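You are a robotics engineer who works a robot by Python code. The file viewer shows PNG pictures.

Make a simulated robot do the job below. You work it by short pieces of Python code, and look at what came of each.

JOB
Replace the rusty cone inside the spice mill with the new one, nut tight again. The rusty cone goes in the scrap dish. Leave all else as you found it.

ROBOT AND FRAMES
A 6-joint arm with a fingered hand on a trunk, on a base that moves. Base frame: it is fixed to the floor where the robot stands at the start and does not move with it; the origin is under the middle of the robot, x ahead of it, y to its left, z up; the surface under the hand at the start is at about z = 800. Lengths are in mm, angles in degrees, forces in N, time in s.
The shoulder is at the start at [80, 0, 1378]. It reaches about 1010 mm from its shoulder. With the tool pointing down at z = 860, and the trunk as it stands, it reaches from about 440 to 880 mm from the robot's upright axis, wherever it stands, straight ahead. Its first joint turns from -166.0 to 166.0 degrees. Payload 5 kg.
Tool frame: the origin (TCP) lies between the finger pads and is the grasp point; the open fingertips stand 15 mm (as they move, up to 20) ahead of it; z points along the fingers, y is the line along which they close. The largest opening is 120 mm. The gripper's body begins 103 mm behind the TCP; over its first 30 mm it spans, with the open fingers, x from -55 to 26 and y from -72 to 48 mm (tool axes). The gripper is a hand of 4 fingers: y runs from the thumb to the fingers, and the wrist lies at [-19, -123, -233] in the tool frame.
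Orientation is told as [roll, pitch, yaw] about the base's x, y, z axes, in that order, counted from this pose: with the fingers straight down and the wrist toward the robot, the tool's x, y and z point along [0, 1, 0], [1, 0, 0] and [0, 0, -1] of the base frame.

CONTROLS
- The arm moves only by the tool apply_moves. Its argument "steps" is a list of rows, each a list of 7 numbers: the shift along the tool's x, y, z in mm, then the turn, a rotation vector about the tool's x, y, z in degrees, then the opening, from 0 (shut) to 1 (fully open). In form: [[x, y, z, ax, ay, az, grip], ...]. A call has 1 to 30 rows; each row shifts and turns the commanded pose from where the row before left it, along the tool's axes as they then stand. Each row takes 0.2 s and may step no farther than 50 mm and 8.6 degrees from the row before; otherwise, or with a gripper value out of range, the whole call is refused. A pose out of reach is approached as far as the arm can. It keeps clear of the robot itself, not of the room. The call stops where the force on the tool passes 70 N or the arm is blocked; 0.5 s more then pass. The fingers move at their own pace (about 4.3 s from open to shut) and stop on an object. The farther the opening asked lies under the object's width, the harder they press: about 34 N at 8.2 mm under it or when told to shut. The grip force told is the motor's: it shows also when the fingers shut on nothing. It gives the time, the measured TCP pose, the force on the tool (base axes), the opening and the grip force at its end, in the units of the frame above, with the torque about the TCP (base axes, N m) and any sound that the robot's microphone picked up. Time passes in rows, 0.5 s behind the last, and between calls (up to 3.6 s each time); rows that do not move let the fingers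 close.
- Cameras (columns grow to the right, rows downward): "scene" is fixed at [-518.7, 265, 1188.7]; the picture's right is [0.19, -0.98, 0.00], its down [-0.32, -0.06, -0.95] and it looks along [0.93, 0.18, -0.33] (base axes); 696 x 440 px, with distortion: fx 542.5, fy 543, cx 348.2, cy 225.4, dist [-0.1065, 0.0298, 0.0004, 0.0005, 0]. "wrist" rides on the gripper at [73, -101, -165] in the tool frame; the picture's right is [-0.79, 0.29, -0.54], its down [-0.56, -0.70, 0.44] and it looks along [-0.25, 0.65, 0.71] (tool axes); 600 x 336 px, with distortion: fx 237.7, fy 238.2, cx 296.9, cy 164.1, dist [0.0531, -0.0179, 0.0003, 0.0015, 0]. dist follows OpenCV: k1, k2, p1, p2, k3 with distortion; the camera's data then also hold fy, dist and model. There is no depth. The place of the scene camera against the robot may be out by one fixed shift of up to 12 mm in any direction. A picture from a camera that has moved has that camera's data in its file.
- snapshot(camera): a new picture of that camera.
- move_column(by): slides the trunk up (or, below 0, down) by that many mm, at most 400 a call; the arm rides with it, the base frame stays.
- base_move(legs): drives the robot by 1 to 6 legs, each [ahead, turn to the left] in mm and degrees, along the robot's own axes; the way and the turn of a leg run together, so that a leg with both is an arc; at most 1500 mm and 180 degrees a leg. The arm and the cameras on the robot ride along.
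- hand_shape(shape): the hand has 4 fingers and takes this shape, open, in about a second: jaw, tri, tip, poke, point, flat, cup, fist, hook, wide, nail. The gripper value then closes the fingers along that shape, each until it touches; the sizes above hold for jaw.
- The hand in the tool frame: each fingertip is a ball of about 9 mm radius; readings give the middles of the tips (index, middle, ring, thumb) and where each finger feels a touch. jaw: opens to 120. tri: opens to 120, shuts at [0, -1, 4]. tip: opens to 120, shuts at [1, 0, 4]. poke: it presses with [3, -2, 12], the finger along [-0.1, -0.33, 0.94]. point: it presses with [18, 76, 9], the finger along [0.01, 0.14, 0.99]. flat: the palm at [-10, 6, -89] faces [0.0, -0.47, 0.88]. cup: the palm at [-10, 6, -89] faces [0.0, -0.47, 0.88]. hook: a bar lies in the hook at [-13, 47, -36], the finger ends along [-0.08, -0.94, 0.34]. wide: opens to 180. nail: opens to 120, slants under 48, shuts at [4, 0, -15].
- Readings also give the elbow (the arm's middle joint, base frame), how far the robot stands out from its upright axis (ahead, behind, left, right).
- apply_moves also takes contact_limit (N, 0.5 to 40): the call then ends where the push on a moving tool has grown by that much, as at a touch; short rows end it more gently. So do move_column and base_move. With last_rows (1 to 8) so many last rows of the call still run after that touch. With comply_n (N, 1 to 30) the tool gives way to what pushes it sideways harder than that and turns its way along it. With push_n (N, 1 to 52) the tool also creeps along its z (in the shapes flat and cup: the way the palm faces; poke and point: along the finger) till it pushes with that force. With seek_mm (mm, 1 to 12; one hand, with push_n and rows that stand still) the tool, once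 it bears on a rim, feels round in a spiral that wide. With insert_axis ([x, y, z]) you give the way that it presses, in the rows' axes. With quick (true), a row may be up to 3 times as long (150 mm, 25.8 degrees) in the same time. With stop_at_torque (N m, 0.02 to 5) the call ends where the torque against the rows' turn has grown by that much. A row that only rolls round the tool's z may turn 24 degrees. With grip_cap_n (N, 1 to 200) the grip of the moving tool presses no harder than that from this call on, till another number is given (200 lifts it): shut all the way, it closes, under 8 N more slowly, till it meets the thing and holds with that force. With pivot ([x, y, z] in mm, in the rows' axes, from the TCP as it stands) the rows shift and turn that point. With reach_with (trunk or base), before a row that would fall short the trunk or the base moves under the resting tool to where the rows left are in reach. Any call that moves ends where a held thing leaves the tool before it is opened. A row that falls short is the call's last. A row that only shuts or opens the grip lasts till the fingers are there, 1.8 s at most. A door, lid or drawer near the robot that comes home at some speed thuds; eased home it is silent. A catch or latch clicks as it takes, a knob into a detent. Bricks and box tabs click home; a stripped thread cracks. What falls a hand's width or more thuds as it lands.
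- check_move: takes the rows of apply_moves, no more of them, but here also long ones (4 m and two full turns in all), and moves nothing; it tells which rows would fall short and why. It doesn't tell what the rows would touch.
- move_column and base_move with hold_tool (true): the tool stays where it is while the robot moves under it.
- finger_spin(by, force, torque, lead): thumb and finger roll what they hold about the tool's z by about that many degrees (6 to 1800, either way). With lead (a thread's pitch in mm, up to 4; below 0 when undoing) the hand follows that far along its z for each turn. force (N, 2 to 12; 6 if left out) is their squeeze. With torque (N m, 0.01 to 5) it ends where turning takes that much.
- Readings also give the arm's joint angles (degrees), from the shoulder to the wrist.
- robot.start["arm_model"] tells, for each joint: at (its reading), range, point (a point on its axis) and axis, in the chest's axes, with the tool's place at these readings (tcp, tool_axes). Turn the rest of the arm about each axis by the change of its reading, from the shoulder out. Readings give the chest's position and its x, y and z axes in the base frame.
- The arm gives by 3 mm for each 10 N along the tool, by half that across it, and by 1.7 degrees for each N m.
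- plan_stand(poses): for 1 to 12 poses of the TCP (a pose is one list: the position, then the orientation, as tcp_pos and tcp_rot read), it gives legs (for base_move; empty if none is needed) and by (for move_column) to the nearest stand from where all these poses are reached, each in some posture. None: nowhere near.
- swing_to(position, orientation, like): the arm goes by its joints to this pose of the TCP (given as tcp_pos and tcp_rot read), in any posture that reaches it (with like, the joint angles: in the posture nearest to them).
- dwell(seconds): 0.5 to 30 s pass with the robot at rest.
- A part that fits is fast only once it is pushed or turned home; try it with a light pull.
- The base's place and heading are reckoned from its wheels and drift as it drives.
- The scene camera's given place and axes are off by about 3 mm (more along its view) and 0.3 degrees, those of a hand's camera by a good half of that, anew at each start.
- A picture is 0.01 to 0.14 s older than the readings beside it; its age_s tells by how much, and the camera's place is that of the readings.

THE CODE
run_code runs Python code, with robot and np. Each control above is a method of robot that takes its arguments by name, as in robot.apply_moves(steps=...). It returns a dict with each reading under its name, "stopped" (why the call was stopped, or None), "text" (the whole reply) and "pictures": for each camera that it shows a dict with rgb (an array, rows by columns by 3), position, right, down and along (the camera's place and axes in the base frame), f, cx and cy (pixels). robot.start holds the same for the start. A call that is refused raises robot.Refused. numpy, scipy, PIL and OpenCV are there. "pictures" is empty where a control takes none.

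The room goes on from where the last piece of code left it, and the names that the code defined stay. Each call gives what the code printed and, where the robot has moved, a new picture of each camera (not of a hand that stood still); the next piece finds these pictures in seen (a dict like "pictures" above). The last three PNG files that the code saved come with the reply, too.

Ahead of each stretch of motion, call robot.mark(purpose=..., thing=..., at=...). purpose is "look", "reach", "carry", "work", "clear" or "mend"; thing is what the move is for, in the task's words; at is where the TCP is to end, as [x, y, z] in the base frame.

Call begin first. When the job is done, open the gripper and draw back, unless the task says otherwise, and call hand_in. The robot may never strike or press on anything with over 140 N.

Request:
begin()

```text
The code runs in /workdir/runs/start0.
t: 0.0
tcp_pos: [510.7, 198.0, 1034.2]
tcp_rot: [0.0, 0.0, -0.1]
force: [0.4, 0.3, 0.5]
torque: [0.0, -0.01, 0.03]
grip_width: 119.3
finger_force: 0.1
shape: jaw
fingertips: [[8.6, 68.4, 3.7], [-13.8, 69.5, 5.0], [-35.8, 68.7, -0.6], [-0.7, -68.8, 2.1]]
joint angles: [-30.1, 15.6, 0.0, 133.1, -19.3, -114.3, 16.6]
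elbow: [209.1, 76.1, 996.8]
trunk travel left (down, up): [-657.0, 183.0]
robot x, y, heading: [-0.7, -4.2, -0.1]
stands out: [603.0, 296.0, 338.0, 338.0]
chest position: [0.2, 0.7, 1377.5]
chest axes: [[1.0, 0.0, -0.0001], [0.0, 1.0, -0.0001], [0.0001, 0.0001, 1.0]]
at 0 s; pictures: scene, wrist
```

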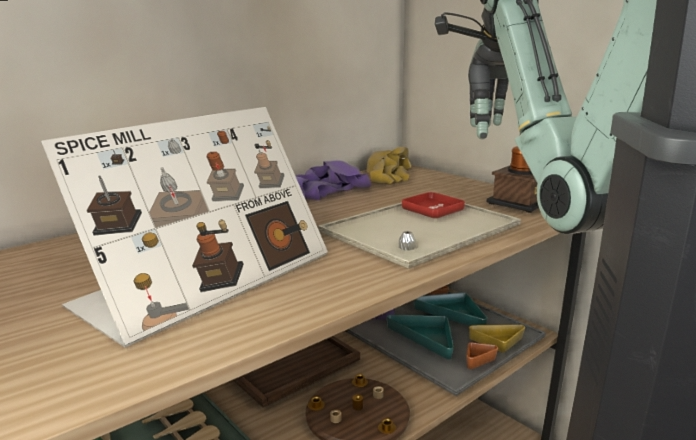

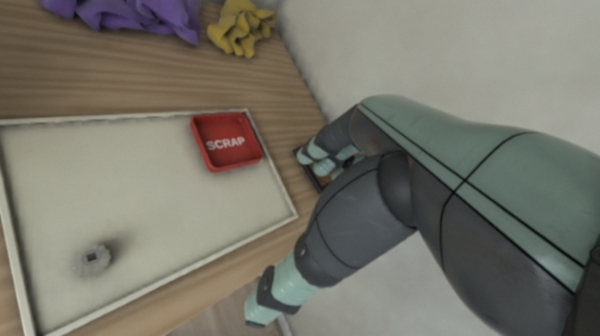

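```python
from PIL import Image
import cv2, json
S=robot.start
print(S.keys())
for k,v in S.items():
    if k not in('pictures','text'): print(k,v)
for c,p in S['pictures'].items():
    print(c,{k:(v if k!='rgb' else v.shape) for k,v in p.items()})
def crop(p,box,s,name):
    im=Image.fromarray(p['rgb'] if isinstance(p,dict) else p).crop(box)
    im=im.resize((int(im.width*s),int(im.height*s)),Image.LANCZOS); im.save(name)
sc=S['pictures']['scene']
crop(sc,(30,95,340,355),4,'a.png')
crop(sc,(380,110,580,280),6,'b.png')
```

```text
dict_keys(['stopped', 'text', 't', 'tcp_pos', 'tcp_rot', 'force', 'torque', 'grip_width', 'finger_force', 'shape', 'fingertips', 'joint angles', 'elbow', 'trunk travel left (down, up)', 'robot x, y, heading', 'stands out', 'chest position', 'chest axes', 'pictures', 'arm_model'])
stopped None
t 0.0
tcp_pos [510.7, 198.0, 1034.2]
tcp_rot [0.0, 0.0, -0.1]
force [0.4, 0.3, 0.5]
torque [0.0, -0.01, 0.03]
grip_width 119.3
finger_force 0.1
shape jaw
fingertips [[8.6, 68.4, 3.7], [-13.8, 69.5, 5.0], [-35.8, 68.7, -0.6], [-0.7, -68.8, 2.1]]
joint angles [-30.1, 15.6, 0.0, 133.1, -19.3, -114.3, 16.6]
elbow [209.1, 76.1, 996.8]
trunk travel left (down, up) [-657.0, 183.0]
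robot x, y, heading [-0.7, -4.2, -0.1]
stands out [603.0, 296.0, 338.0, 338.0]
chest position [0.2, 0.7, 1377.5]
chest axes [[1.0, 0.0, -0.0001], [0.0, 1.0, -0.0001], [0.0001, 0.0001, 1.0]]
arm_model {'at': [-30.07, 15.55, 0.0, 133.13, -19.3, -114.31, 16.62], 'range': [[-164.0, 164.0], [-66.0, 124.0], [0.0, 0.0], [2.0, 147.0], [-164.0, 164.0], [-115.0, 115.0], [-172.0, 172.0]], 'point': [[79.9, -0.1, 105.1], [79.9, -0.1, 0.1], [108.3, 16.3, -117.6], [206.7, 73.3, -381.7], [284.2, 118.2, -308.9], [388.2, 178.4, -111.5], [430.3, 178.4, -167.4]], 'axis': [[0.0001, 0.0001, -1.0], [0.501, -0.8654, 0.0], [0.0, 0.0, 0.0], [0.501, -0.8654, 0.0], [0.4498, 0.2604, 0.8543], [0.2286, -0.9583, 0.1717], [0.6017, 0.0004, -0.7987]], 'slides': [False, False, False, False, False, False, False], 'tcp': [511.1, 197.9, -344.5], 'tool_axes': [[-0.0001, 1.0, 0.0004], [1.0, 0.0001, -0.0001], [-0.0001, 0.0004, -1.0]]}
scene {'position': array([-518.7,  265. , 1188.7]), 'right': array([ 0.1887, -0.982 ,  0.    ]), 'down': array([-0.3198, -0.0615, -0.9455]), 'along': array([ 0.9285,  0.1784, -0.3256]), 'f': 542.5, 'cx': 348.2, 'cy': 225.4, 'fy': 543.0, 'dist': array([-0.1065,  0.0298,  0.0004,  0.0005,  0.    ]), 'model': 'radial', 'age_s': 0.062, 'rgb': (440, 696, 3)}
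wrist {'position': array([ 410. ,  271.2, 1197.2]), 'right': array([ 0.289 , -0.7895,  0.5413]), 'down': array([-0.7004, -0.5599, -0.4427]), 'along': array([ 0.6526, -0.2512, -0.7148]), 'f': 237.7, 'cx': 296.9, 'cy': 164.1, 'fy': 238.2, 'dist': array([ 0.0531, -0.0179,  0.0003,  0.0015,  0.    ]), 'model': 'radial', 'age_s': 0.055, 'rgb': (336, 600, 3)}
at 0 s; pictures: a.png, b.png
```

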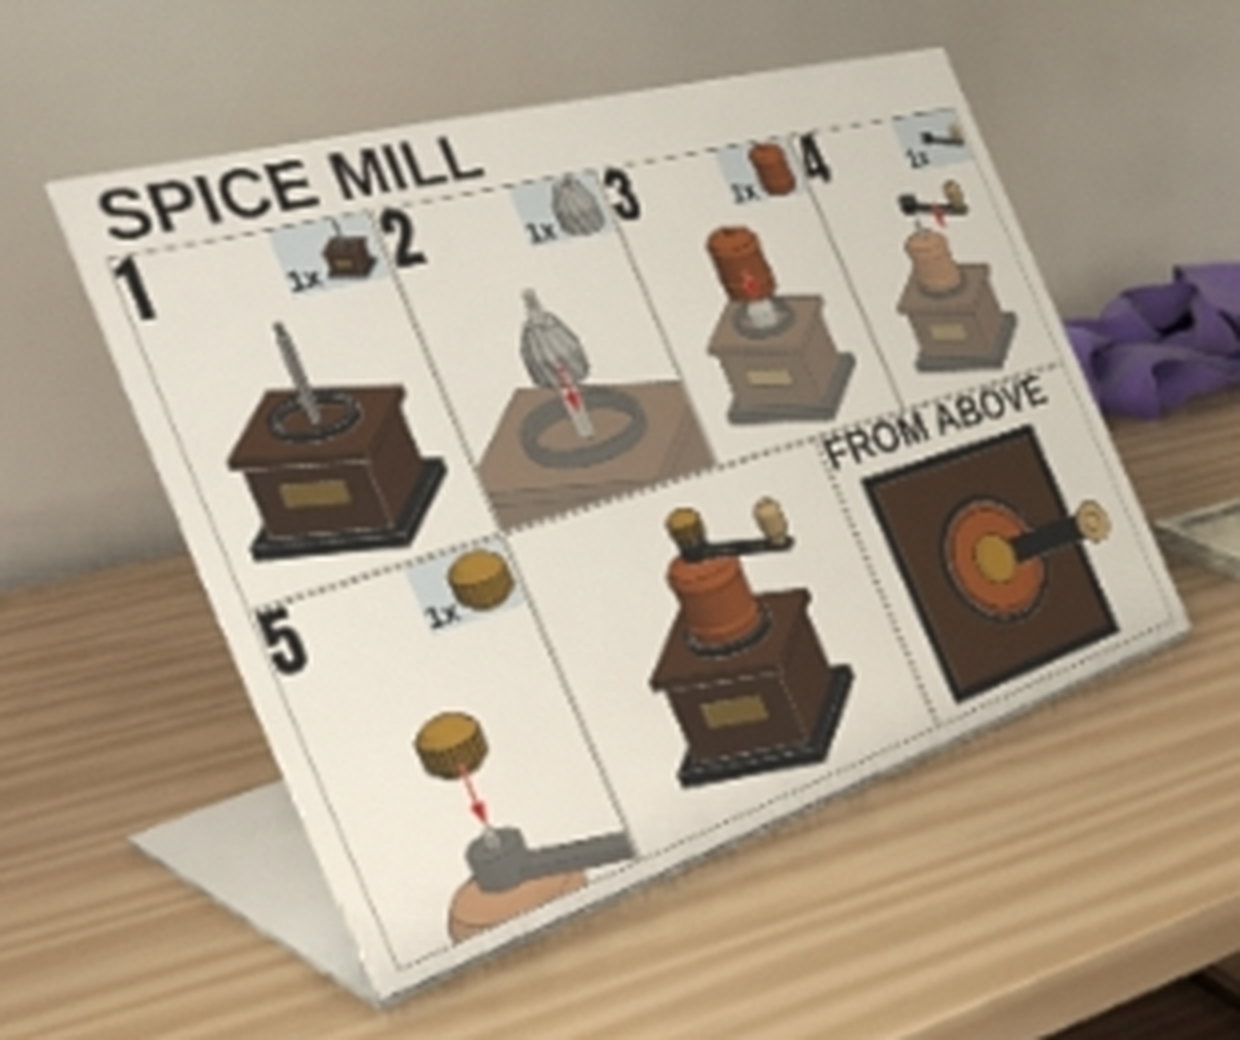

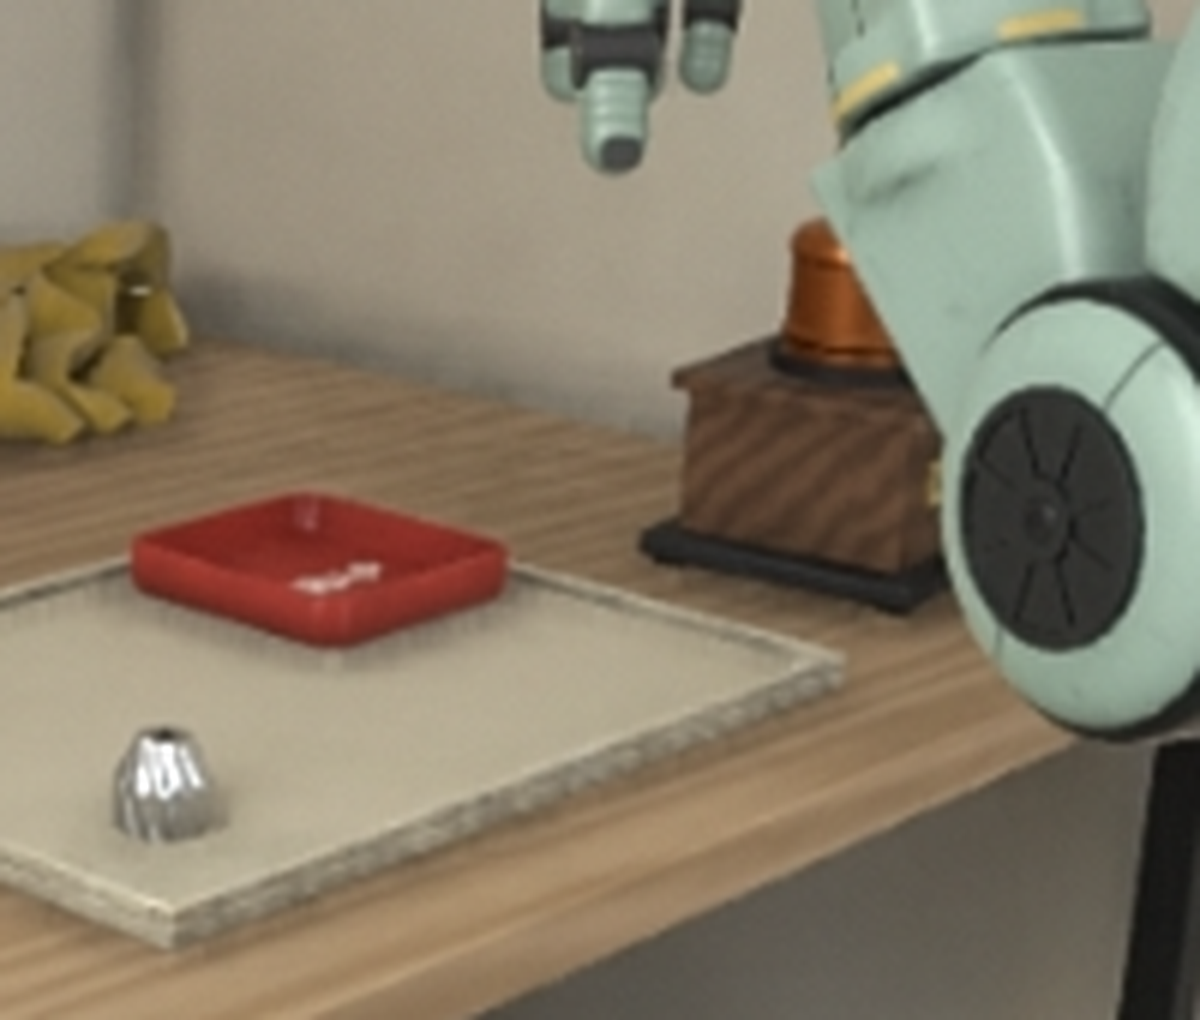

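```python
from scipy.spatial.transform import Rotation as Ro
np.set_printoptions(precision=2,suppress=True,linewidth=160)
def Kof(p): return np.array([[p['f'],0,p['cx']],[0,p['fy'],p['cy']],[0,0,1.]])
def Rc(p): return np.array([p['right'],p['down'],p['along']])
def ray(p,uv):
    n=cv2.undistortPointsIter(np.array([[uv]],float),Kof(p),np.array(p['dist']),None,None,(3,100,1e-9))[0,0]
    d=Rc(p).T@np.array([n[0],n[1],1]); return np.array(p['position'],float),d/np.linalg.norm(d)
def onz(p,uv,z):
    o,d=ray(p,uv); return o+d*(z-o[2])/d[2]
def proj(p,X):
    X=np.atleast_2d(np.array(X,float)); Xc=(X-p['position'])@Rc(p).T
    return cv2.projectPoints(Xc,np.zeros(3),np.zeros(3),Kof(p),np.array(p['dist']))[0][:,0].squeeze()
def tri(*obs):
    A=np.zeros((3,3));b=np.zeros(3);rs=[ray(p,uv) for p,uv in obs]
    for o,d in rs:
        M=np.eye(3)-np.outer(d,d);A+=M;b+=M@o
    X=np.linalg.solve(A,b)
    return X,[round(float(np.linalg.norm(np.cross(X-o,d))),1) for o,d in rs]
from PIL import ImageDraw
def gcrop(p,box,s,name,step=10,pts=None,gain=1.0):
    a=p['rgb'] if isinstance(p,dict) else p
    a=np.clip(255*(a/255.)**(1/gain),0,255).astype(np.uint8)
    im=Image.fromarray(a).crop(box); im=im.resize((int(im.width*s),int(im.height*s)),Image.BICUBIC)
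    d=ImageDraw.Draw(im)
    for x in range((box[0]//step+1)*step,box[2],step):
        X=(x+.5-box[0])*s; d.line([(X,0),(X,8)],fill=(255,255,0)); d.text((X-8,9),str(x),fill=(255,255,0))
        for y in range((box[1]//step+1)*step,box[3],step):
            Y=(y+.5-box[1])*s; d.ellipse([X-1,Y-1,X+1,Y+1],fill=(0,255,255))
    for y in range((box[1]//step+1)*step,box[3],step):
        Y=(y+.5-box[1])*s; d.line([(0,Y),(8,Y)],fill=(255,255,0)); d.text((10,Y-5),str(y),fill=(255,255,0))
    if pts is not None:
        for u,v in np.atleast_2d(pts):
            X=(u+.5-box[0])*s;Y=(v+.5-box[1])*s; d.ellipse([X-1.5,Y-1.5,X+1.5,Y+1.5],fill=(255,0,255))
    im.save(name)
w0=S['pictures']['wrist']
gcrop(w0,(180,90,380,240),6,'a.png')
gcrop(w0,(60,225,130,290),14,'b.png')
gcrop(sc,(380,130,560,280),7,'c.png')
```

```text
at 0 s; pictures: a.png, b.png, c.png
```

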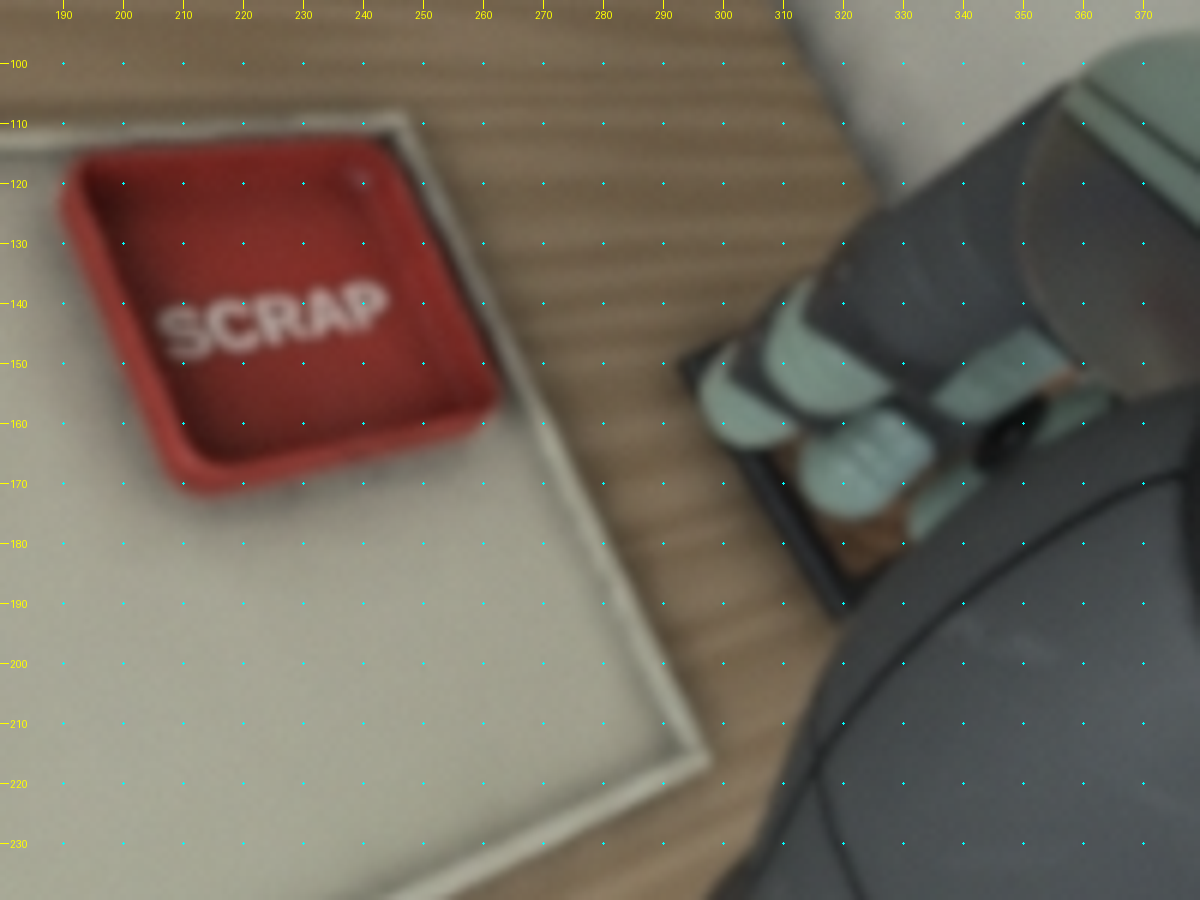

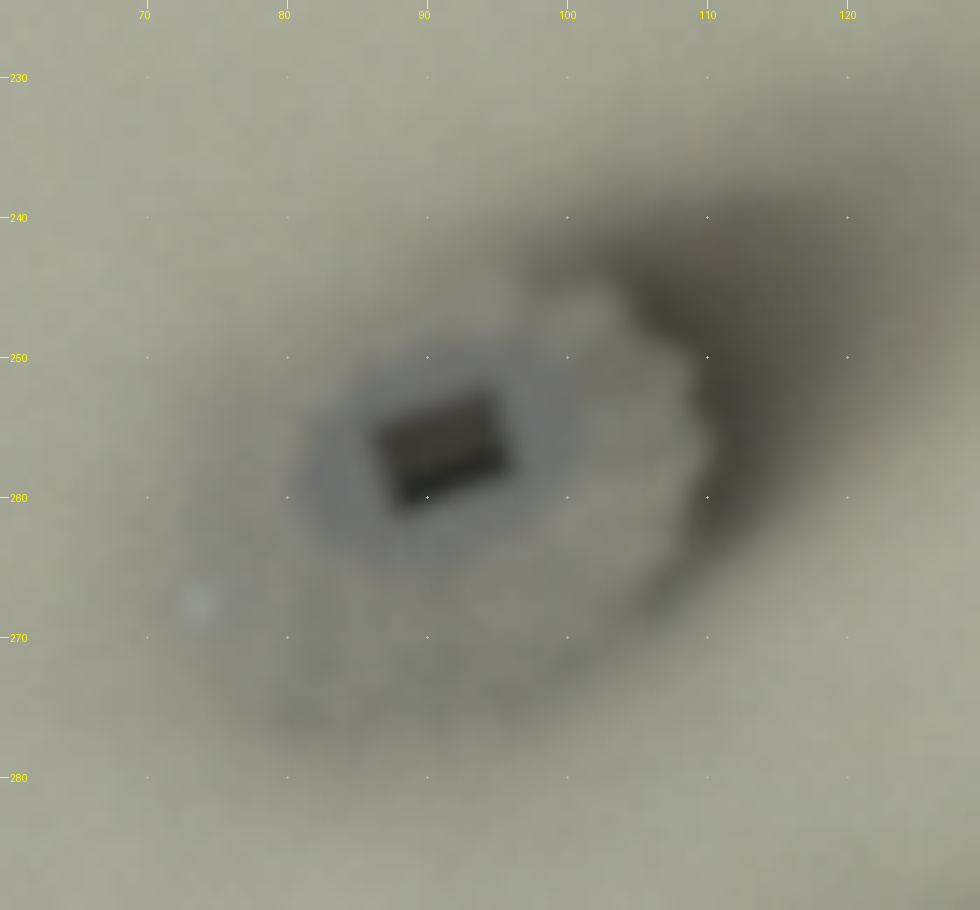

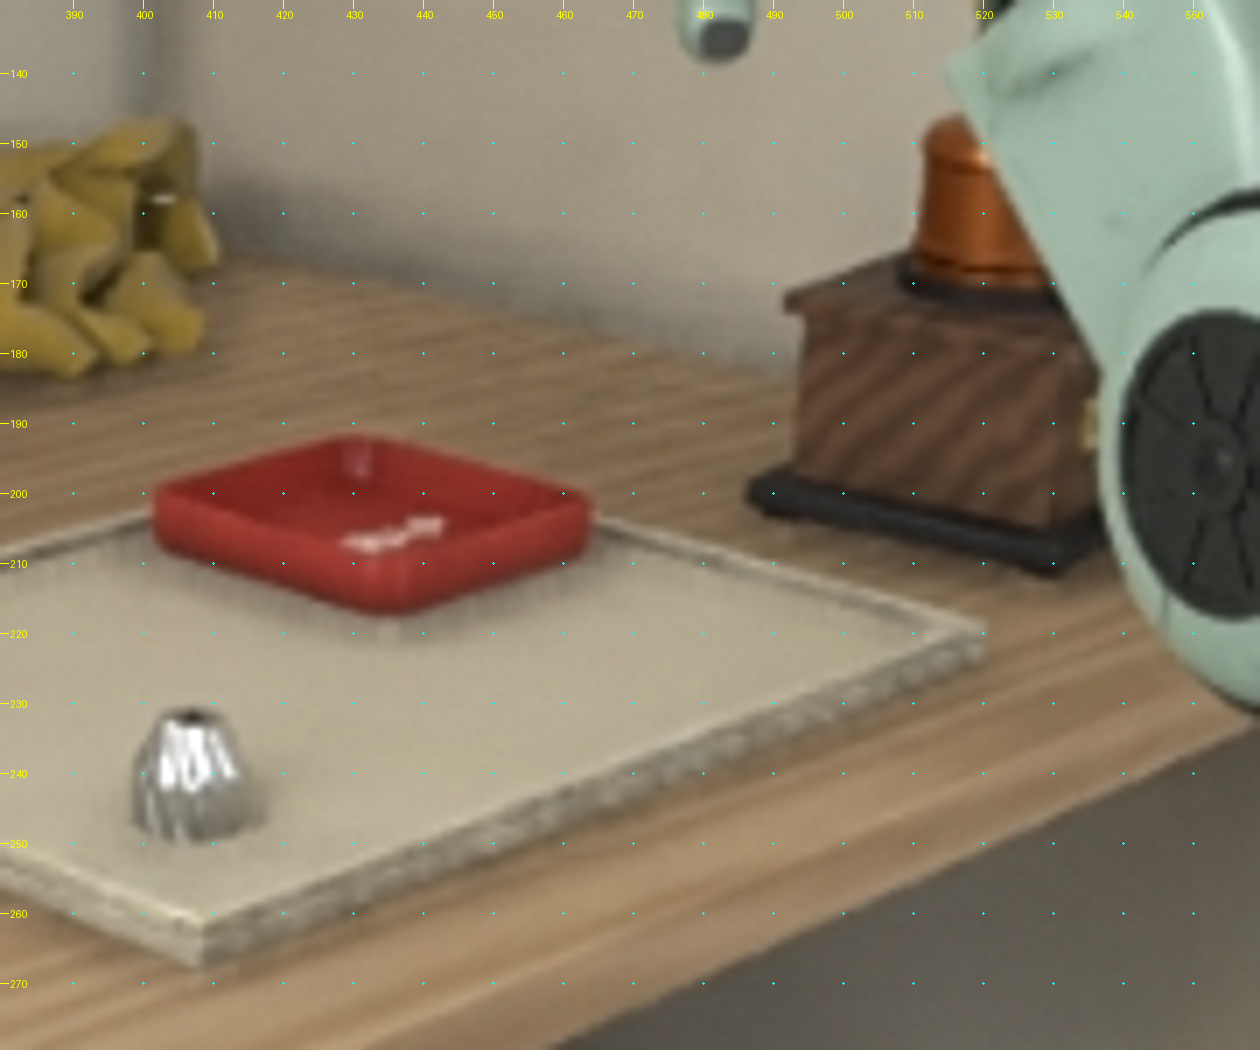

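```python
print('cone top',tri((sc,(407,231.8)),(w0,(91.1,256.7))))
print('tray corner',tri((sc,(520,219.3)),(w0,(298,216.5))))
print('mill base c1',tri((sc,(486,199)),(w0,(292.5,150))))
print('mill base c2',tri((sc,(530.5,208)),(w0,(320,191))))
print('dish far',tri((sc,(431,192)),(w0,(242.5,113.5))))
print('dish right',tri((sc,(463.5,201)),(w0,(262,158))))
print('dish near',tri((sc,(435,210)),(w0,(210,170.5))))
print('dish left',tri((sc,(402,200)),(w0,(190,118))))
for n,uv in dict(c=(408,267.5),r=(520,224),mb1=(488,203),mb2=(530.5,212)).items(): print(n,onz(sc,uv,800))
for uv in [(298,216.5),(247,108),(0,120),(28,336),(47,336)]: print(uv,onz(w0,uv,808))
for uv in [(86,255.3),(94.6,252),(96.3,258.2),(87.8,261.6)]: print(onz(w0,uv,830))
for uv in [(328,125),(311,90),(280,35)]: print('wall',onz(w0,uv,800))
for uv in [(410,166),(490,184),(556,234),(460,279),(200,395)]: print('edge',onz(sc,uv,800))
```

```text
cone top (array([448.36, 331.31, 843.25]), [6.5, 6.5])
tray corner (array([639.43, 102.69, 823.61]), [5.2, 5.2])
mill base c1 (array([773.63, 168.99, 826.64]), [5.5, 5.5])
mill base c2 (array([722.11,  71.79, 825.8 ]), [3.9, 3.9])
dish far (array([765.44, 300.51, 837.21]), [6.4, 6.4])
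dish right (array([694.94, 223.04, 840.72]), [6.9, 6.9])
dish near (array([615.18, 285.43, 838.73]), [6.1, 6.1])
dish left (array([683.84, 363.73, 835.84]), [6.1, 6.1])
c [381.87 328.51 800.  ]
r [671.97 101.87 800.  ]
mb1 [826.44 164.74 800.  ]
mb2 [769.44  66.91 800.  ]
(298, 216.5) [650.53  89.64 808.  ]
(247, 108) [816.52 295.53 808.  ]
(0, 120) [539.46 513.57 808.  ]
(28, 336) [373.53 324.96 808.  ]
(47, 336) [378.24 311.2  808.  ]
[449.12 331.68 830.  ]
[455.08 327.32 830.  ]
[450.52 321.57 830.  ]
[444.63 325.86 830.  ]
wall [969.26  88.83 800.  ]
wall [1054.96  180.71  800.  ]
wall [1184.72  351.24  800.  ]
edge [1207.04  392.88  800.  ]
edge [1022.37  148.99  800.  ]
edge [618.32  31.83 800.  ]
edge [348.65 236.16 800.  ]
edge [-38.15 533.2  800.  ]
at 0 s; pictures: none, as the robot has not moved
```

```python
R0=np.array([[0,1,0],[1,0,0],[0,0,-1.]]).T
def Rof(rpy): return Ro.from_euler('xyz',rpy,degrees=True).as_matrix()@R0
def rpyof(R): return Ro.from_matrix(R@R0.T).as_euler('xyz',degrees=True)
def tips(r): return np.array(r['tcp_pos'])+np.array(r['fingertips'])@Rof(r['tcp_rot']).T
def ballpts(p,c,r=9,n=24):
    d=c-p['position'];d/=np.linalg.norm(d);a=np.cross(d,[0,0,1.]);a/=np.linalg.norm(a);b=np.cross(d,a)
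    t=np.linspace(0,2*np.pi,n,endpoint=False)
    return proj(p,c+r*(np.outer(np.cos(t),a)+np.outer(np.sin(t),b)))
T=tips(S)
def avg(cam,n=8):
    ps=[robot.snapshot(camera=cam)['pictures'][cam] for i in range(n)]
    p=dict(ps[-1]); a=np.array([q['rgb'] for q in ps],float); p['f32']=a.mean(0); p['rgb']=a.mean(0).round().astype(np.uint8); p['sd']=a.std(0).mean()
    return p
sc=avg('scene'); w0=avg('wrist'); print(sc['sd'],w0['sd'],w0['position'])
gcrop(sc,(455,90,555,190),11,'a.png',pts=np.vstack([ballpts(sc,t) for t in T]))
gcrop(w0,(220,120,400,336),5,'b.png',pts=np.vstack([ballpts(w0,t) for t in T]+[proj(w0,np.array(S['tcp_pos'])-[0,0,z]) for z in (0,20,40,60,80,100,150)]))
print(proj(w0,S['tcp_pos']))
print(robot.snapshot(camera='wrist')['text'])
```

```text
0.7730320164032597 5.07691297163601 [ 410.   271.2 1197.2]
[295.33 214.83]
taken
at 0 s; pictures: a.png, b.png
```

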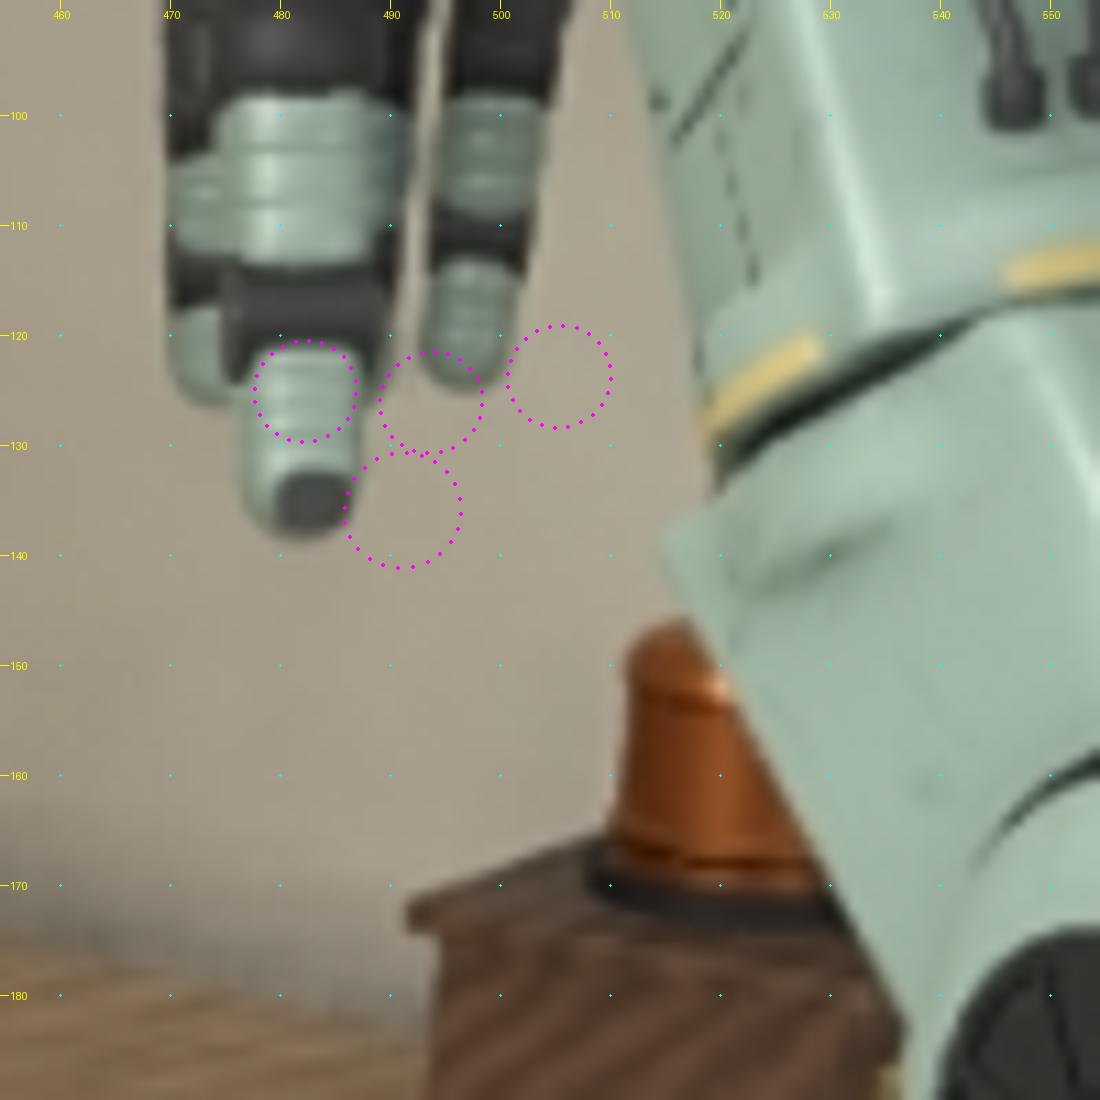

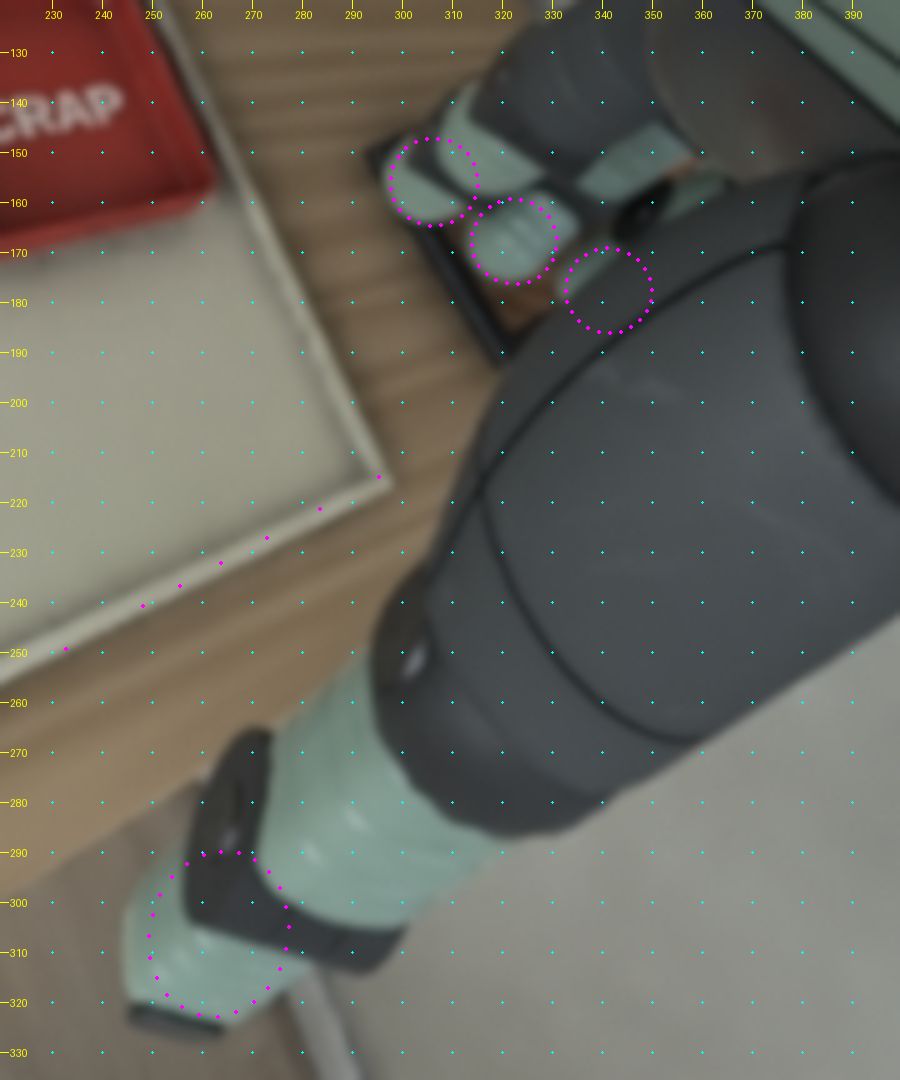

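```python
from scipy.optimize import least_squares
def fixsc(p,x):
    q=dict(p); q['position']=np.array(S['pictures']['scene']['position'])+x[:3]
    M=Ro.from_rotvec(x[3:6],degrees=True).as_matrix()
    for k in('right','down','along'): q[k]=M@S['pictures']['scene'][k]
    return q
known=[(T[0],(474.2,121.7)),(T[2],(497,120.5)),(T[3],(482,132.7))]
pairs={'cone':((407,231.8),(91.1,256.7)),'trayc':((520,219.3),(298,216.5)),'mb1':((486,199),(292.5,150)),'mb2':((530.5,208),(320,191)),'d1':((431,192),(242.5,113.5)),'d2':((463.5,201),(262,158)),'d3':((435,210),(210,170.5)),'d4':((402,200),(190,118))}
def res(x):
    q=fixsc(sc,x);r=[]
    for X,uv in known: r+=list((proj(q,X)-uv)/0.5)
    for a,b in pairs.values():
        X,_=tri((q,a),(w0,b)); r+=list((proj(q,X)-a)/.7)+list((proj(w0,X)-b)/.7)
    return np.array(r+list(x[:3]/7)+list(x[3:]/.25))
o=least_squares(res,np.zeros(6),diff_step=None,x_scale=[5,5,5,.3,.3,.3]);XS=o.x;print(XS,o.fun)
q=fixsc(sc,XS)
for n,(a,b) in pairs.items(): print(n,tri((q,a),(w0,b)))
def atx(p,uv,x):
    o,d=ray(p,uv); return o+d*(x-o[0])/d[0]
for uv in [(523,148),(522,166),(522,170),(511,150)]: print(uv,atx(q,uv,790))
AM=S['arm_model']
def fk(qq,chest=np.array([0.2,.7,1377.5])):
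    M=np.eye(3);t=np.zeros(3);P=[]
    for i in range(7):
        p=np.array(AM['point'][i]);P.append(chest+M@p+t)
        Ri=Ro.from_rotvec(np.array(AM['axis'][i])*np.radians(qq[i]-AM['at'][i])).as_matrix()
        t=t+M@(p-Ri@p);M=M@Ri
    return chest+M@np.array(AM['tcp'])+t,M@np.array(AM['tool_axes']).T,np.array(P)
def ik(pos,rpy,q0=None,chest=np.array([0.2,.7,1377.5])):
    q0=np.array(AM['at'] if q0 is None else q0,float);Rt=Rof(rpy)
    def f(x):
        p,R,_=fk(np.insert(x,2,0),chest);return np.r_[p-pos,200*Ro.from_matrix(R@Rt.T).as_rotvec()]
    o=least_squares(f,np.delete(q0,2));qq=np.insert(o.x,2,0)
    return qq,np.linalg.norm(o.fun),fk(qq,chest)[2]
for pos in ([790,95,960],[790,95,1060],[450,335,835],[560,240,830],[560,380,830]):
  for yaw in (-60,-40,-20,0,20,40):
    qq,e,P=ik(np.array(pos),[0,0,yaw]);print(pos,yaw,qq,round(e,1),P[3],proj(q,P[3]))
```

```text
[ -8.45 -14.01  -0.97   0.4    0.15  -0.11] [ 0.61  0.66  0.69  0.03  0.66 -0.38 -0.2  -0.08  0.42  0.19  0.14 -0.08 -0.15 -0.04 -0.23  0.02  0.23  0.1  -0.42  0.16  0.45  0.14 -0.34 -0.07  0.36  0.26
  0.28 -0.07 -0.28 -0.15 -0.49 -0.06  0.6   0.36 -0.56 -0.19  0.69  0.56 -1.21 -2.   -0.14  1.6   0.61 -0.46]
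cone (array([449.01, 325.28, 837.62]), [0.3, 0.3])
trayc (array([649.23,  90.81, 810.  ]), [0.2, 0.2])
mb1 (array([789.19, 158.8 , 812.68]), [0.4, 0.4])
mb2 (array([736.92,  58.15, 810.59]), [0.7, 0.7])
d1 (array([773.92, 294.02, 828.46]), [0.6, 0.6])
d2 (array([704.93, 214.82, 829.5 ]), [0.4, 0.4])
d3 (array([619.94, 278.78, 830.57]), [0.8, 0.8])
d4 (array([687.07, 357.79, 830.23]), [1.0, 1.0])
(523, 148) [790.    80.64 942.6 ]
(522, 166) [790.    79.19 898.97]
(522, 170) [790.    78.33 889.18]
(511, 150) [790.   108.18 936.72]
[790, 95, 960] -60 [-16.84  46.97   0.    60.44 -36.13 -96.23  69.16] 0.0 [ 390.28   94.48 1128.18] [553.11  79.91]
[790, 95, 960] -40 [-14.73  40.91   0.    72.17 -29.43 -89.63  48.68] 0.0 [ 366.31   75.83 1095.36] [565.88 102.75]
[790, 95, 960] -20 [-11.37  37.31   0.    78.95 -18.37 -83.84  28.  ] 0.0 [ 352.27   55.34 1077.33] [579.96 115.99]
[790, 95, 960] 0 [ -7.28  36.21   0.    80.99  -4.44 -80.47   6.55] 0.0 [ 349.71   35.04 1072.05] [593.43 120.13]
[790, 95, 960] 20 [ -3.25  37.67   0.    78.28  10.13 -80.31 -15.25] 0.0 [ 359.14   16.43 1079.07] [604.85 115.18]
[790, 95, 960] 40 [ -0.04  41.62   0.    70.84  22.91 -83.04 -36.73] 0.0 [ 379.45    0.83 1098.99] [613.31 101.1 ]
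[790, 95, 1060] -60 [ -16.84   52.18    0.     67.44  -37.57 -106.01   61.7 ] 0.0 [ 410.67  100.65 1158.62] [548.83  59.69]
[790, 95, 1060] -40 [ -14.73   46.97    0.     78.34  -29.96 -100.26   42.61] 0.0 [ 393.5    82.98 1128.14] [560.16  79.98]
[790, 95, 1060] -20 [-11.37  43.85   0.    84.82 -18.35 -95.62  24.1 ] 0.0 [ 384.     61.72 1110.88] [573.9   91.91]
[790, 95, 1060] 0 [ -7.28  42.9    0.    86.79  -4.38 -92.92   5.6 ] 0.0 [ 383.14   39.31 1105.75] [588.19  95.69]
[790, 95, 1060] 20 [ -3.25  44.16   0.    84.18   9.99 -92.5  -13.09] 0.0 [ 391.03   18.24 1112.55] [601.15  91.3 ]
[790, 95, 1060] 40 [ -0.04  47.58   0.    77.08  22.8  -94.3  -31.99] 0.0 [ 406.76    0.85 1131.58] [611.24  78.71]
[450, 335, 835] -60 [ -55.93   21.16    0.     84.77  -37.88 -118.19  101.16] 0.0 [ 182.7   152.26 1011.94] [525.41 181.33]
[450, 335, 835] -40 [ -56.56   15.11    0.     93.76  -39.19 -108.88   83.42] 0.0 [159.24 120.37 994.68] [551.96 200.3 ]
[450, 335, 835] -20 [-55.34   9.35   0.   101.67 -36.04 -98.3   65.86] 0.0 [139.52  86.47 982.21] [581.45 215.86]
[450, 335, 835] 0 [-51.91   4.57   0.   107.72 -28.3  -87.68  46.78] 0.0 [124.02  56.57 974.89] [608.68 226.89]
[450, 335, 835] 20 [-46.41   1.62   0.   111.22 -15.81 -79.25  24.65] 0.0 [114.8   37.   971.76] [627.08 232.8 ]
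[450, 335, 835] 40 [-39.85   1.19   0.   111.71   0.09 -75.92  -0.15] 0.0 [116.4   30.87 971.39] [631.9  232.92]
[560, 240, 830] -60 [ -39.94   21.51    0.     83.38  -38.51 -107.8    88.7 ] 0.0 [ 222.25  119.57 1013.08] [546.45 174.47]
[560, 240, 830] -40 [-39.13  15.44   0.    92.43 -36.63 -97.88  70.65] 0.0 [193.21  92.57 995.52] [569.32 193.54]
[560, 240, 830] -20 [-36.35  10.35   0.    99.48 -30.1  -87.56  51.6 ] 0.0 [169.77  66.56 984.1 ] [592.5  208.05]
[560, 240, 830] 0 [-31.65   6.97   0.   103.87 -18.78 -78.79  29.98] 0.0 [154.97  46.73 978.22] [610.72 216.79]
[560, 240, 830] 20 [-25.77   5.98   0.   105.12  -3.61 -74.28   5.58] 0.0 [153.06  35.81 976.76] [619.86 218.85]
[560, 240, 830] 40 [-20.07   7.61   0.   103.07  12.22 -75.69 -19.22] 0.0 [166.84  32.29 979.22] [619.99 213.79]
[560, 380, 830] -60 [ -49.86   38.03    0.     55.48  -35.81 -104.66  103.99] 0.0 [ 261.5   215.65 1080.81] [477.3  118.45]
[560, 380, 830] -40 [-49.93  30.17   0.    69.32 -37.38 -97.53  84.19] 0.0 [ 233.43  182.79 1045.14] [500.59 147.9 ]
[560, 380, 830] -20 [-48.43  23.77   0.    79.83 -34.05 -88.45  64.71] 0.0 [ 212.59  149.91 1020.68] [525.15 169.65]
[560, 380, 830] 0 [-45.25  19.09   0.    87.07 -25.78 -79.37  43.94] 0.0 [ 199.66  121.15 1005.57] [547.27 183.91]
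[560, 380, 830] 20 [-40.7   16.6    0.    90.76 -12.88 -72.61  20.7 ] 0.0 [196.46 100.66 998.54] [562.87 190.38]
[560, 380, 830] 40 [-35.64  16.68   0.    90.64   2.78 -70.44  -4.42] 0.0 [205.29  90.34 998.77] [569.57 188.86]
at 0 s; pictures: none, as the robot has not moved
```

```python
from scipy.spatial.transform import Slerp
LOG=[]
st={'pos':np.array(S['tcp_pos'],float),'R':Rof(S['tcp_rot']),'g':1.0,'last':S}
def show(r):
    print({k:r[k] for k in r if k in('stopped','t','tcp_pos','tcp_rot','force','torque','grip_width','finger_force','fingertips')})
    ex={k:r[k] for k in r if k not in S}
    if ex: print('  ',ex)
def sync(r=None):
    r=r or st['last']; st['pos']=np.array(r['tcp_pos'],float); st['R']=Rof(r['tcp_rot'])
def rows_for(poses):
    p=st['pos'].copy();R=st['R'].copy();rows=[]
    for (p2,R2,g) in poses:
        rows.append([float(v) for v in np.r_[R.T@(p2-p),Ro.from_matrix(R.T@R2).as_rotvec(degrees=True),g]]);p,R=p2,R2
    return rows
def run(poses,quiet=False,**kw):
    rows=rows_for(poses); r=robot.apply_moves(steps=rows,**kw)
    st['pos'],st['R'],st['g']=np.array(poses[-1][0],float),poses[-1][1],poses[-1][2]; st['last']=r; LOG.append(r)
    if not quiet: show(r); print('   cmd',st['pos'],rpyof(st['R']))
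    if r['stopped'] or 'push_n' in kw or 'comply_n' in kw: sync(r)
    return r
def plan(pts,rpy=None,g=None,v=35,w=7,hold=0,rad=25,rot=(0,1),gr=(0,0.01)):
    P=np.vstack([st['pos'],np.atleast_2d(np.array(pts,float))])
    C=[P[0]]
    for i in range(1,len(P)-1):
        a=P[i-1]-P[i];b=P[i+1]-P[i];la,lb=np.linalg.norm(a),np.linalg.norm(b);ra=min(rad,la*(1 if i==1 else .5));rb=min(rad,lb*(1 if i==len(P)-2 else .5))
        for t in np.linspace(0,1,9): C.append(P[i]+(1-t)**2*a/la*ra+t*t*b/lb*rb)
    C.append(P[-1]);C=np.array(C);s=np.r_[0,np.cumsum(np.linalg.norm(np.diff(C,axis=0),axis=1)+1e-9)];L=s[-1]
    R1=st['R'] if rpy is None else Rof(rpy);g=st['g'] if g is None else g
    ang=np.linalg.norm(Ro.from_matrix(st['R'].T@R1).as_rotvec(degrees=True))/(rot[1]-rot[0])
    m=max(L/v,ang/w)
    if m<=2: wts=np.ones(max(1,int(np.ceil(m))))
    else: wts=np.r_[.35,.7,np.ones(max(0,int(np.ceil(m-2.1)))),.7,.35]
    u=np.cumsum(wts)/wts.sum();sl=Slerp([0,1],Ro.from_matrix([st['R'],R1]));out=[]
    for x in u:
        out.append((np.array([np.interp(x*L,s,C[:,k]) for k in range(3)]),sl(np.clip((x-rot[0])/(rot[1]-rot[0]),0,1)).as_matrix(),float(st['g']+(g-st['g'])*np.clip((x-gr[0])/(gr[1]-gr[0]),0,1))))
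    return out+[out[-1]]*hold
def go(pts,rpy=None,g=None,v=35,w=7,hold=0,rad=25,rot=(0,1),gr=(0,0.01),quiet=False,**kw):
    return run(plan(pts,rpy,g,v,w,hold,rad,rot,gr),quiet=quiet,**kw)
def note(r): st['last']=r;LOG.append(r);show(r);return r
def look(n=6):
    s=fixsc(avg('scene',n),XS);w=avg('wrist',n);w['r']=s['r']={k:v for k,v in st['last'].items() if k!='pictures'};return s,w
robot.mark(purpose='reach',thing='nut of the spice mill',at=[812,80,958])
r=note(robot.hand_shape(shape='tip'))
r=go([750,90,1040],[0,0,0],g=0.42)
s1,w1=look()
gcrop(s1,(470,80,590,220),8,'a.png',pts=np.vstack([ballpts(s1,t) for t in tips(r)]))
gcrop(w1,(180,110,380,290),6,'b.png',pts=np.vstack([ballpts(w1,t) for t in tips(r)]),gain=1.3)
```

```text
{'stopped': None, 't': 0.9, 'tcp_pos': [510.6, 197.9, 1034.3], 'tcp_rot': [0.0, 0.0, -0.1], 'force': [-0.1, -0.1, 0.7], 'torque': [0.02, 0.0, 0.01], 'grip_width': 116.1, 'finger_force': 0.1, 'fingertips': [[0.0, 64.0, 4.7], [-12.4, -4.0, -49.5], [-33.3, -7.7, -63.2], [0.6, -70.0, 2.2]]}
{'stopped': None, 't': 3.4, 'tcp_pos': [749.4, 90.7, 1039.8], 'tcp_rot': [0.0, 0.2, 0.0], 'force': [0.2, 0.1, 0.7], 'torque': [0.0, 0.01, 0.02], 'grip_width': 49.8, 'finger_force': 0.0, 'fingertips': [[0.4, 34.2, 4.3], [-12.5, -4.2, -55.0], [-33.4, -7.6, -65.0], [-0.8, -36.6, 4.4]]}
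   {"joints allow a turn about the tool's z of": [70.0, -110.0]}
   cmd [ 750.   90. 1040.] [ 0.  0. -0.]
at 3 s; pictures: scene, wrist, a.png, b.png
```

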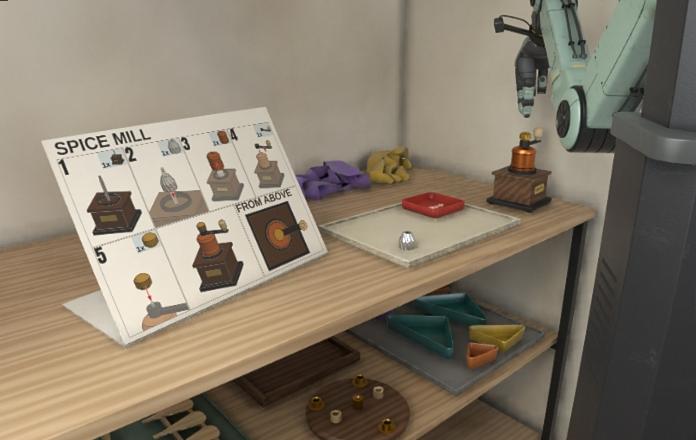

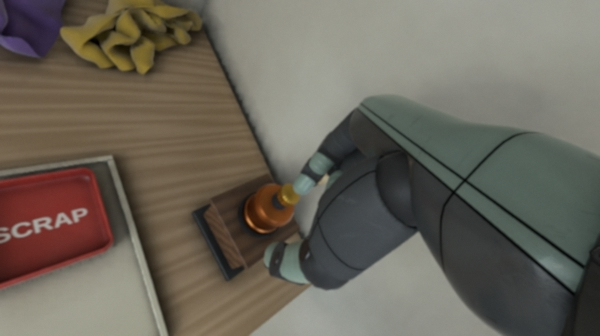

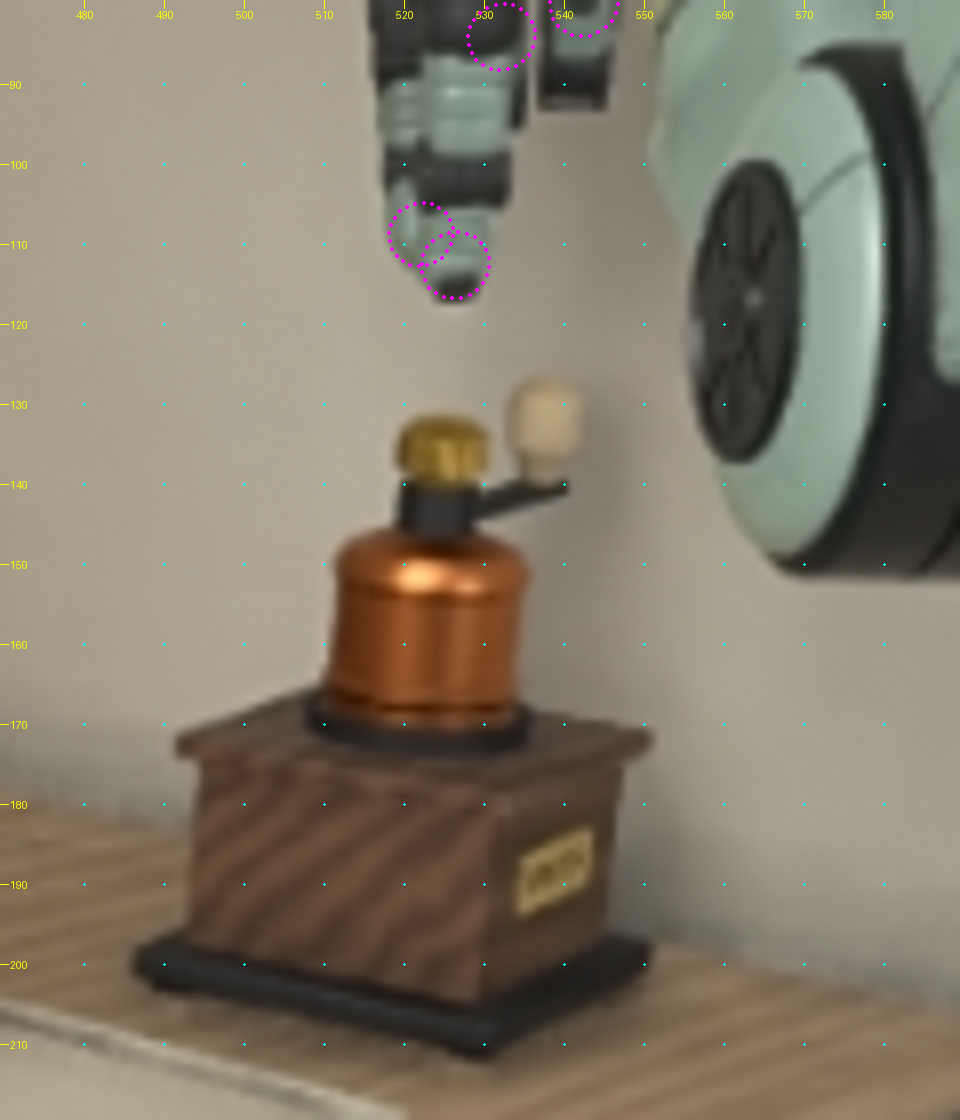

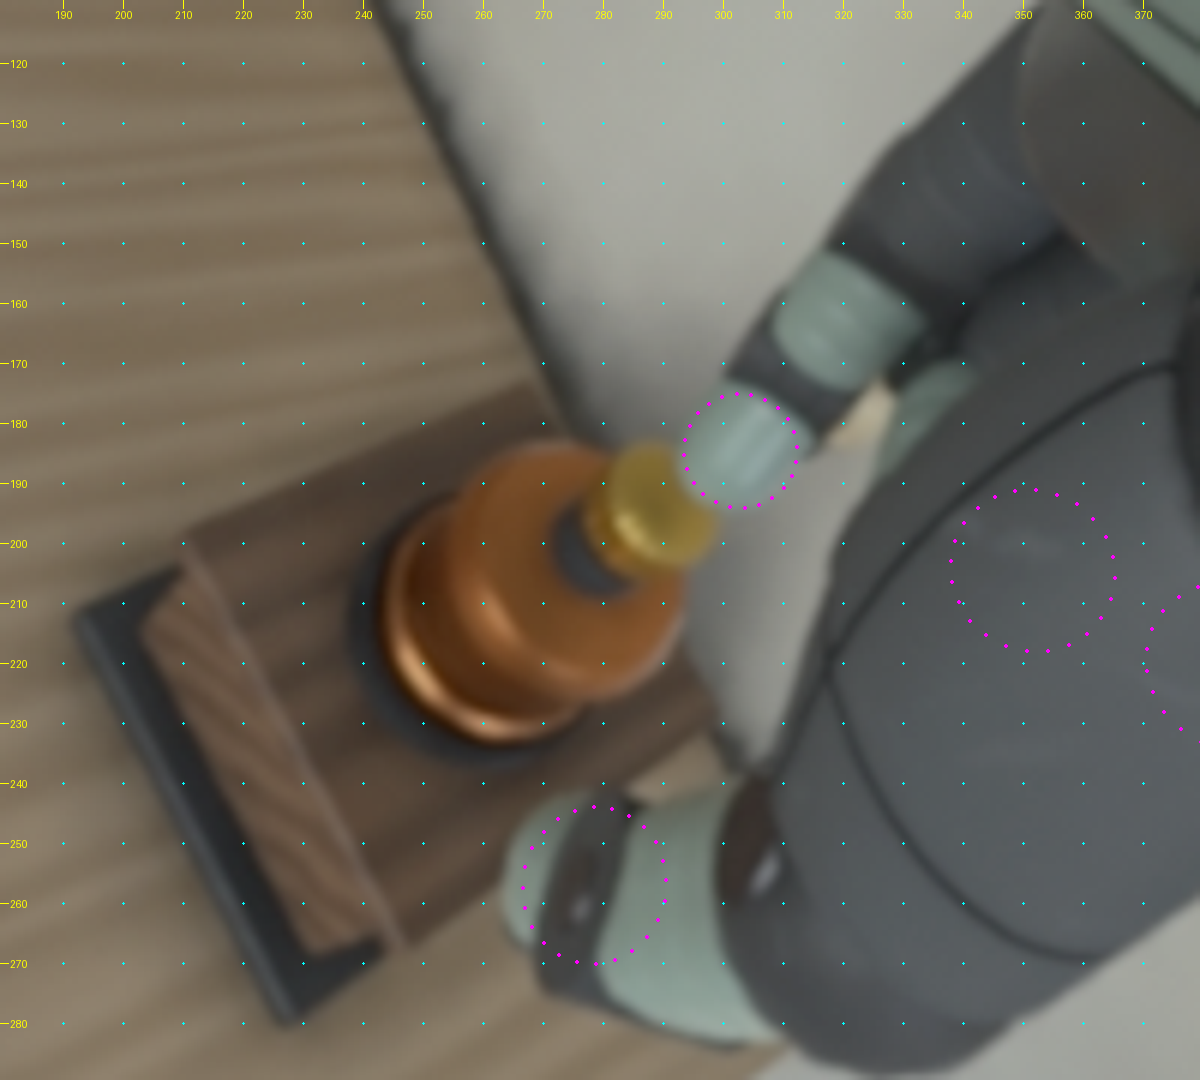

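```python
print('nut top',tri((s1,(524.8,132.8)),(w1,(289.8,193))))
print('knob',tri((s1,(537.8,131.5)),(w1,(321,177))))
print('mb1',tri((s1,(486,199)),(w1,(191.5,211.5)),(w0,(292.5,150))),tri((w1,(191.5,211.5)),(w0,(292.5,150))))
print('mb2',tri((s1,(530.5,207.5)),(w1,(228,280.5)),(w0,(320,191))))
print('top1',tri((s1,(491.3,171.7)),(w1,(210.5,198))))
print('top2',tri((s1,(532.5,178.7)),(w1,(247,267.5))))
print('top3',tri((s1,(513,164.5)),(w1,(267.5,172.5))))
print('top4',tri((s1,(551,171)),(w1,(299,231))))
for uv in [(242,110),(269,170),(303,238)]: print('end',onz(w1,uv,800))
print(onz(s1,(596,208),800))
gcrop(s1,(500,120,555,180),18,'a.png',step=5,gain=1.3)
gcrop(w1,(230,165,335,245),12,'b.png',step=5,gain=1.4)
print(r['text'])
```

```text
nut top (array([809.49,  77.42, 975.7 ]), [0.4, 0.4])
knob (array([866.53,  39.4 , 970.66]), [1.2, 1.2])
mb1 (array([792.47, 158.06, 811.08]), [0.8, 0.9, 1.4]) (array([794.8 , 157.5 , 806.84]), [0.0, 0.0])
mb2 (array([732.13,  58.8 , 813.95]), [0.5, 2.2, 2.6])
top1 (array([796.22, 149.17, 880.39]), [0.9, 0.9])
top2 (array([739.73,  59.42, 881.02]), [0.1, 0.1])
top3 (array([886.7 ,  91.38, 880.48]), [1.8, 1.8])
top4 (array([824.09,   3.88, 882.11]), [0.2, 0.2])
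end [1052.03  194.2   800.  ]
end [953.87  75.19 800.  ]
end [860.76 -50.53 800.  ]
[ 801.94 -109.    800.  ]
t: 3.4
tcp_pos: [749.4, 90.7, 1039.8]
tcp_rot: [0.0, 0.2, 0.0]
force: [0.2, 0.1, 0.7]
torque: [0.0, 0.01, 0.02]
grip_width: 49.8
finger_force: 0.0
shape: tip
fingertips: [[0.4, 34.2, 4.3], [-12.5, -4.2, -55.0], [-33.4, -7.6, -65.0], [-0.8, -36.6, 4.4]]
joint angles: [-7.4, 36.5, 0.0, 95.6, -4.4, -95.4, 5.5]
elbow: [351.2, 37.2, 1074.8]
joints allow a turn about the tool's z of: [70.0, -110.0]
trunk travel left (down, up): [-657.0, 183.0]
robot x, y, heading: [-0.7, -4.2, -0.1]
stands out: [812.0, 296.0, 338.0, 338.0]
chest position: [0.2, 0.6, 1377.5]
chest axes: [[1.0, 0.0, -0.0001], [0.0, 1.0, 0.0], [0.0001, 0.0, 1.0]]
at 3 s; pictures: a.png, b.png
```

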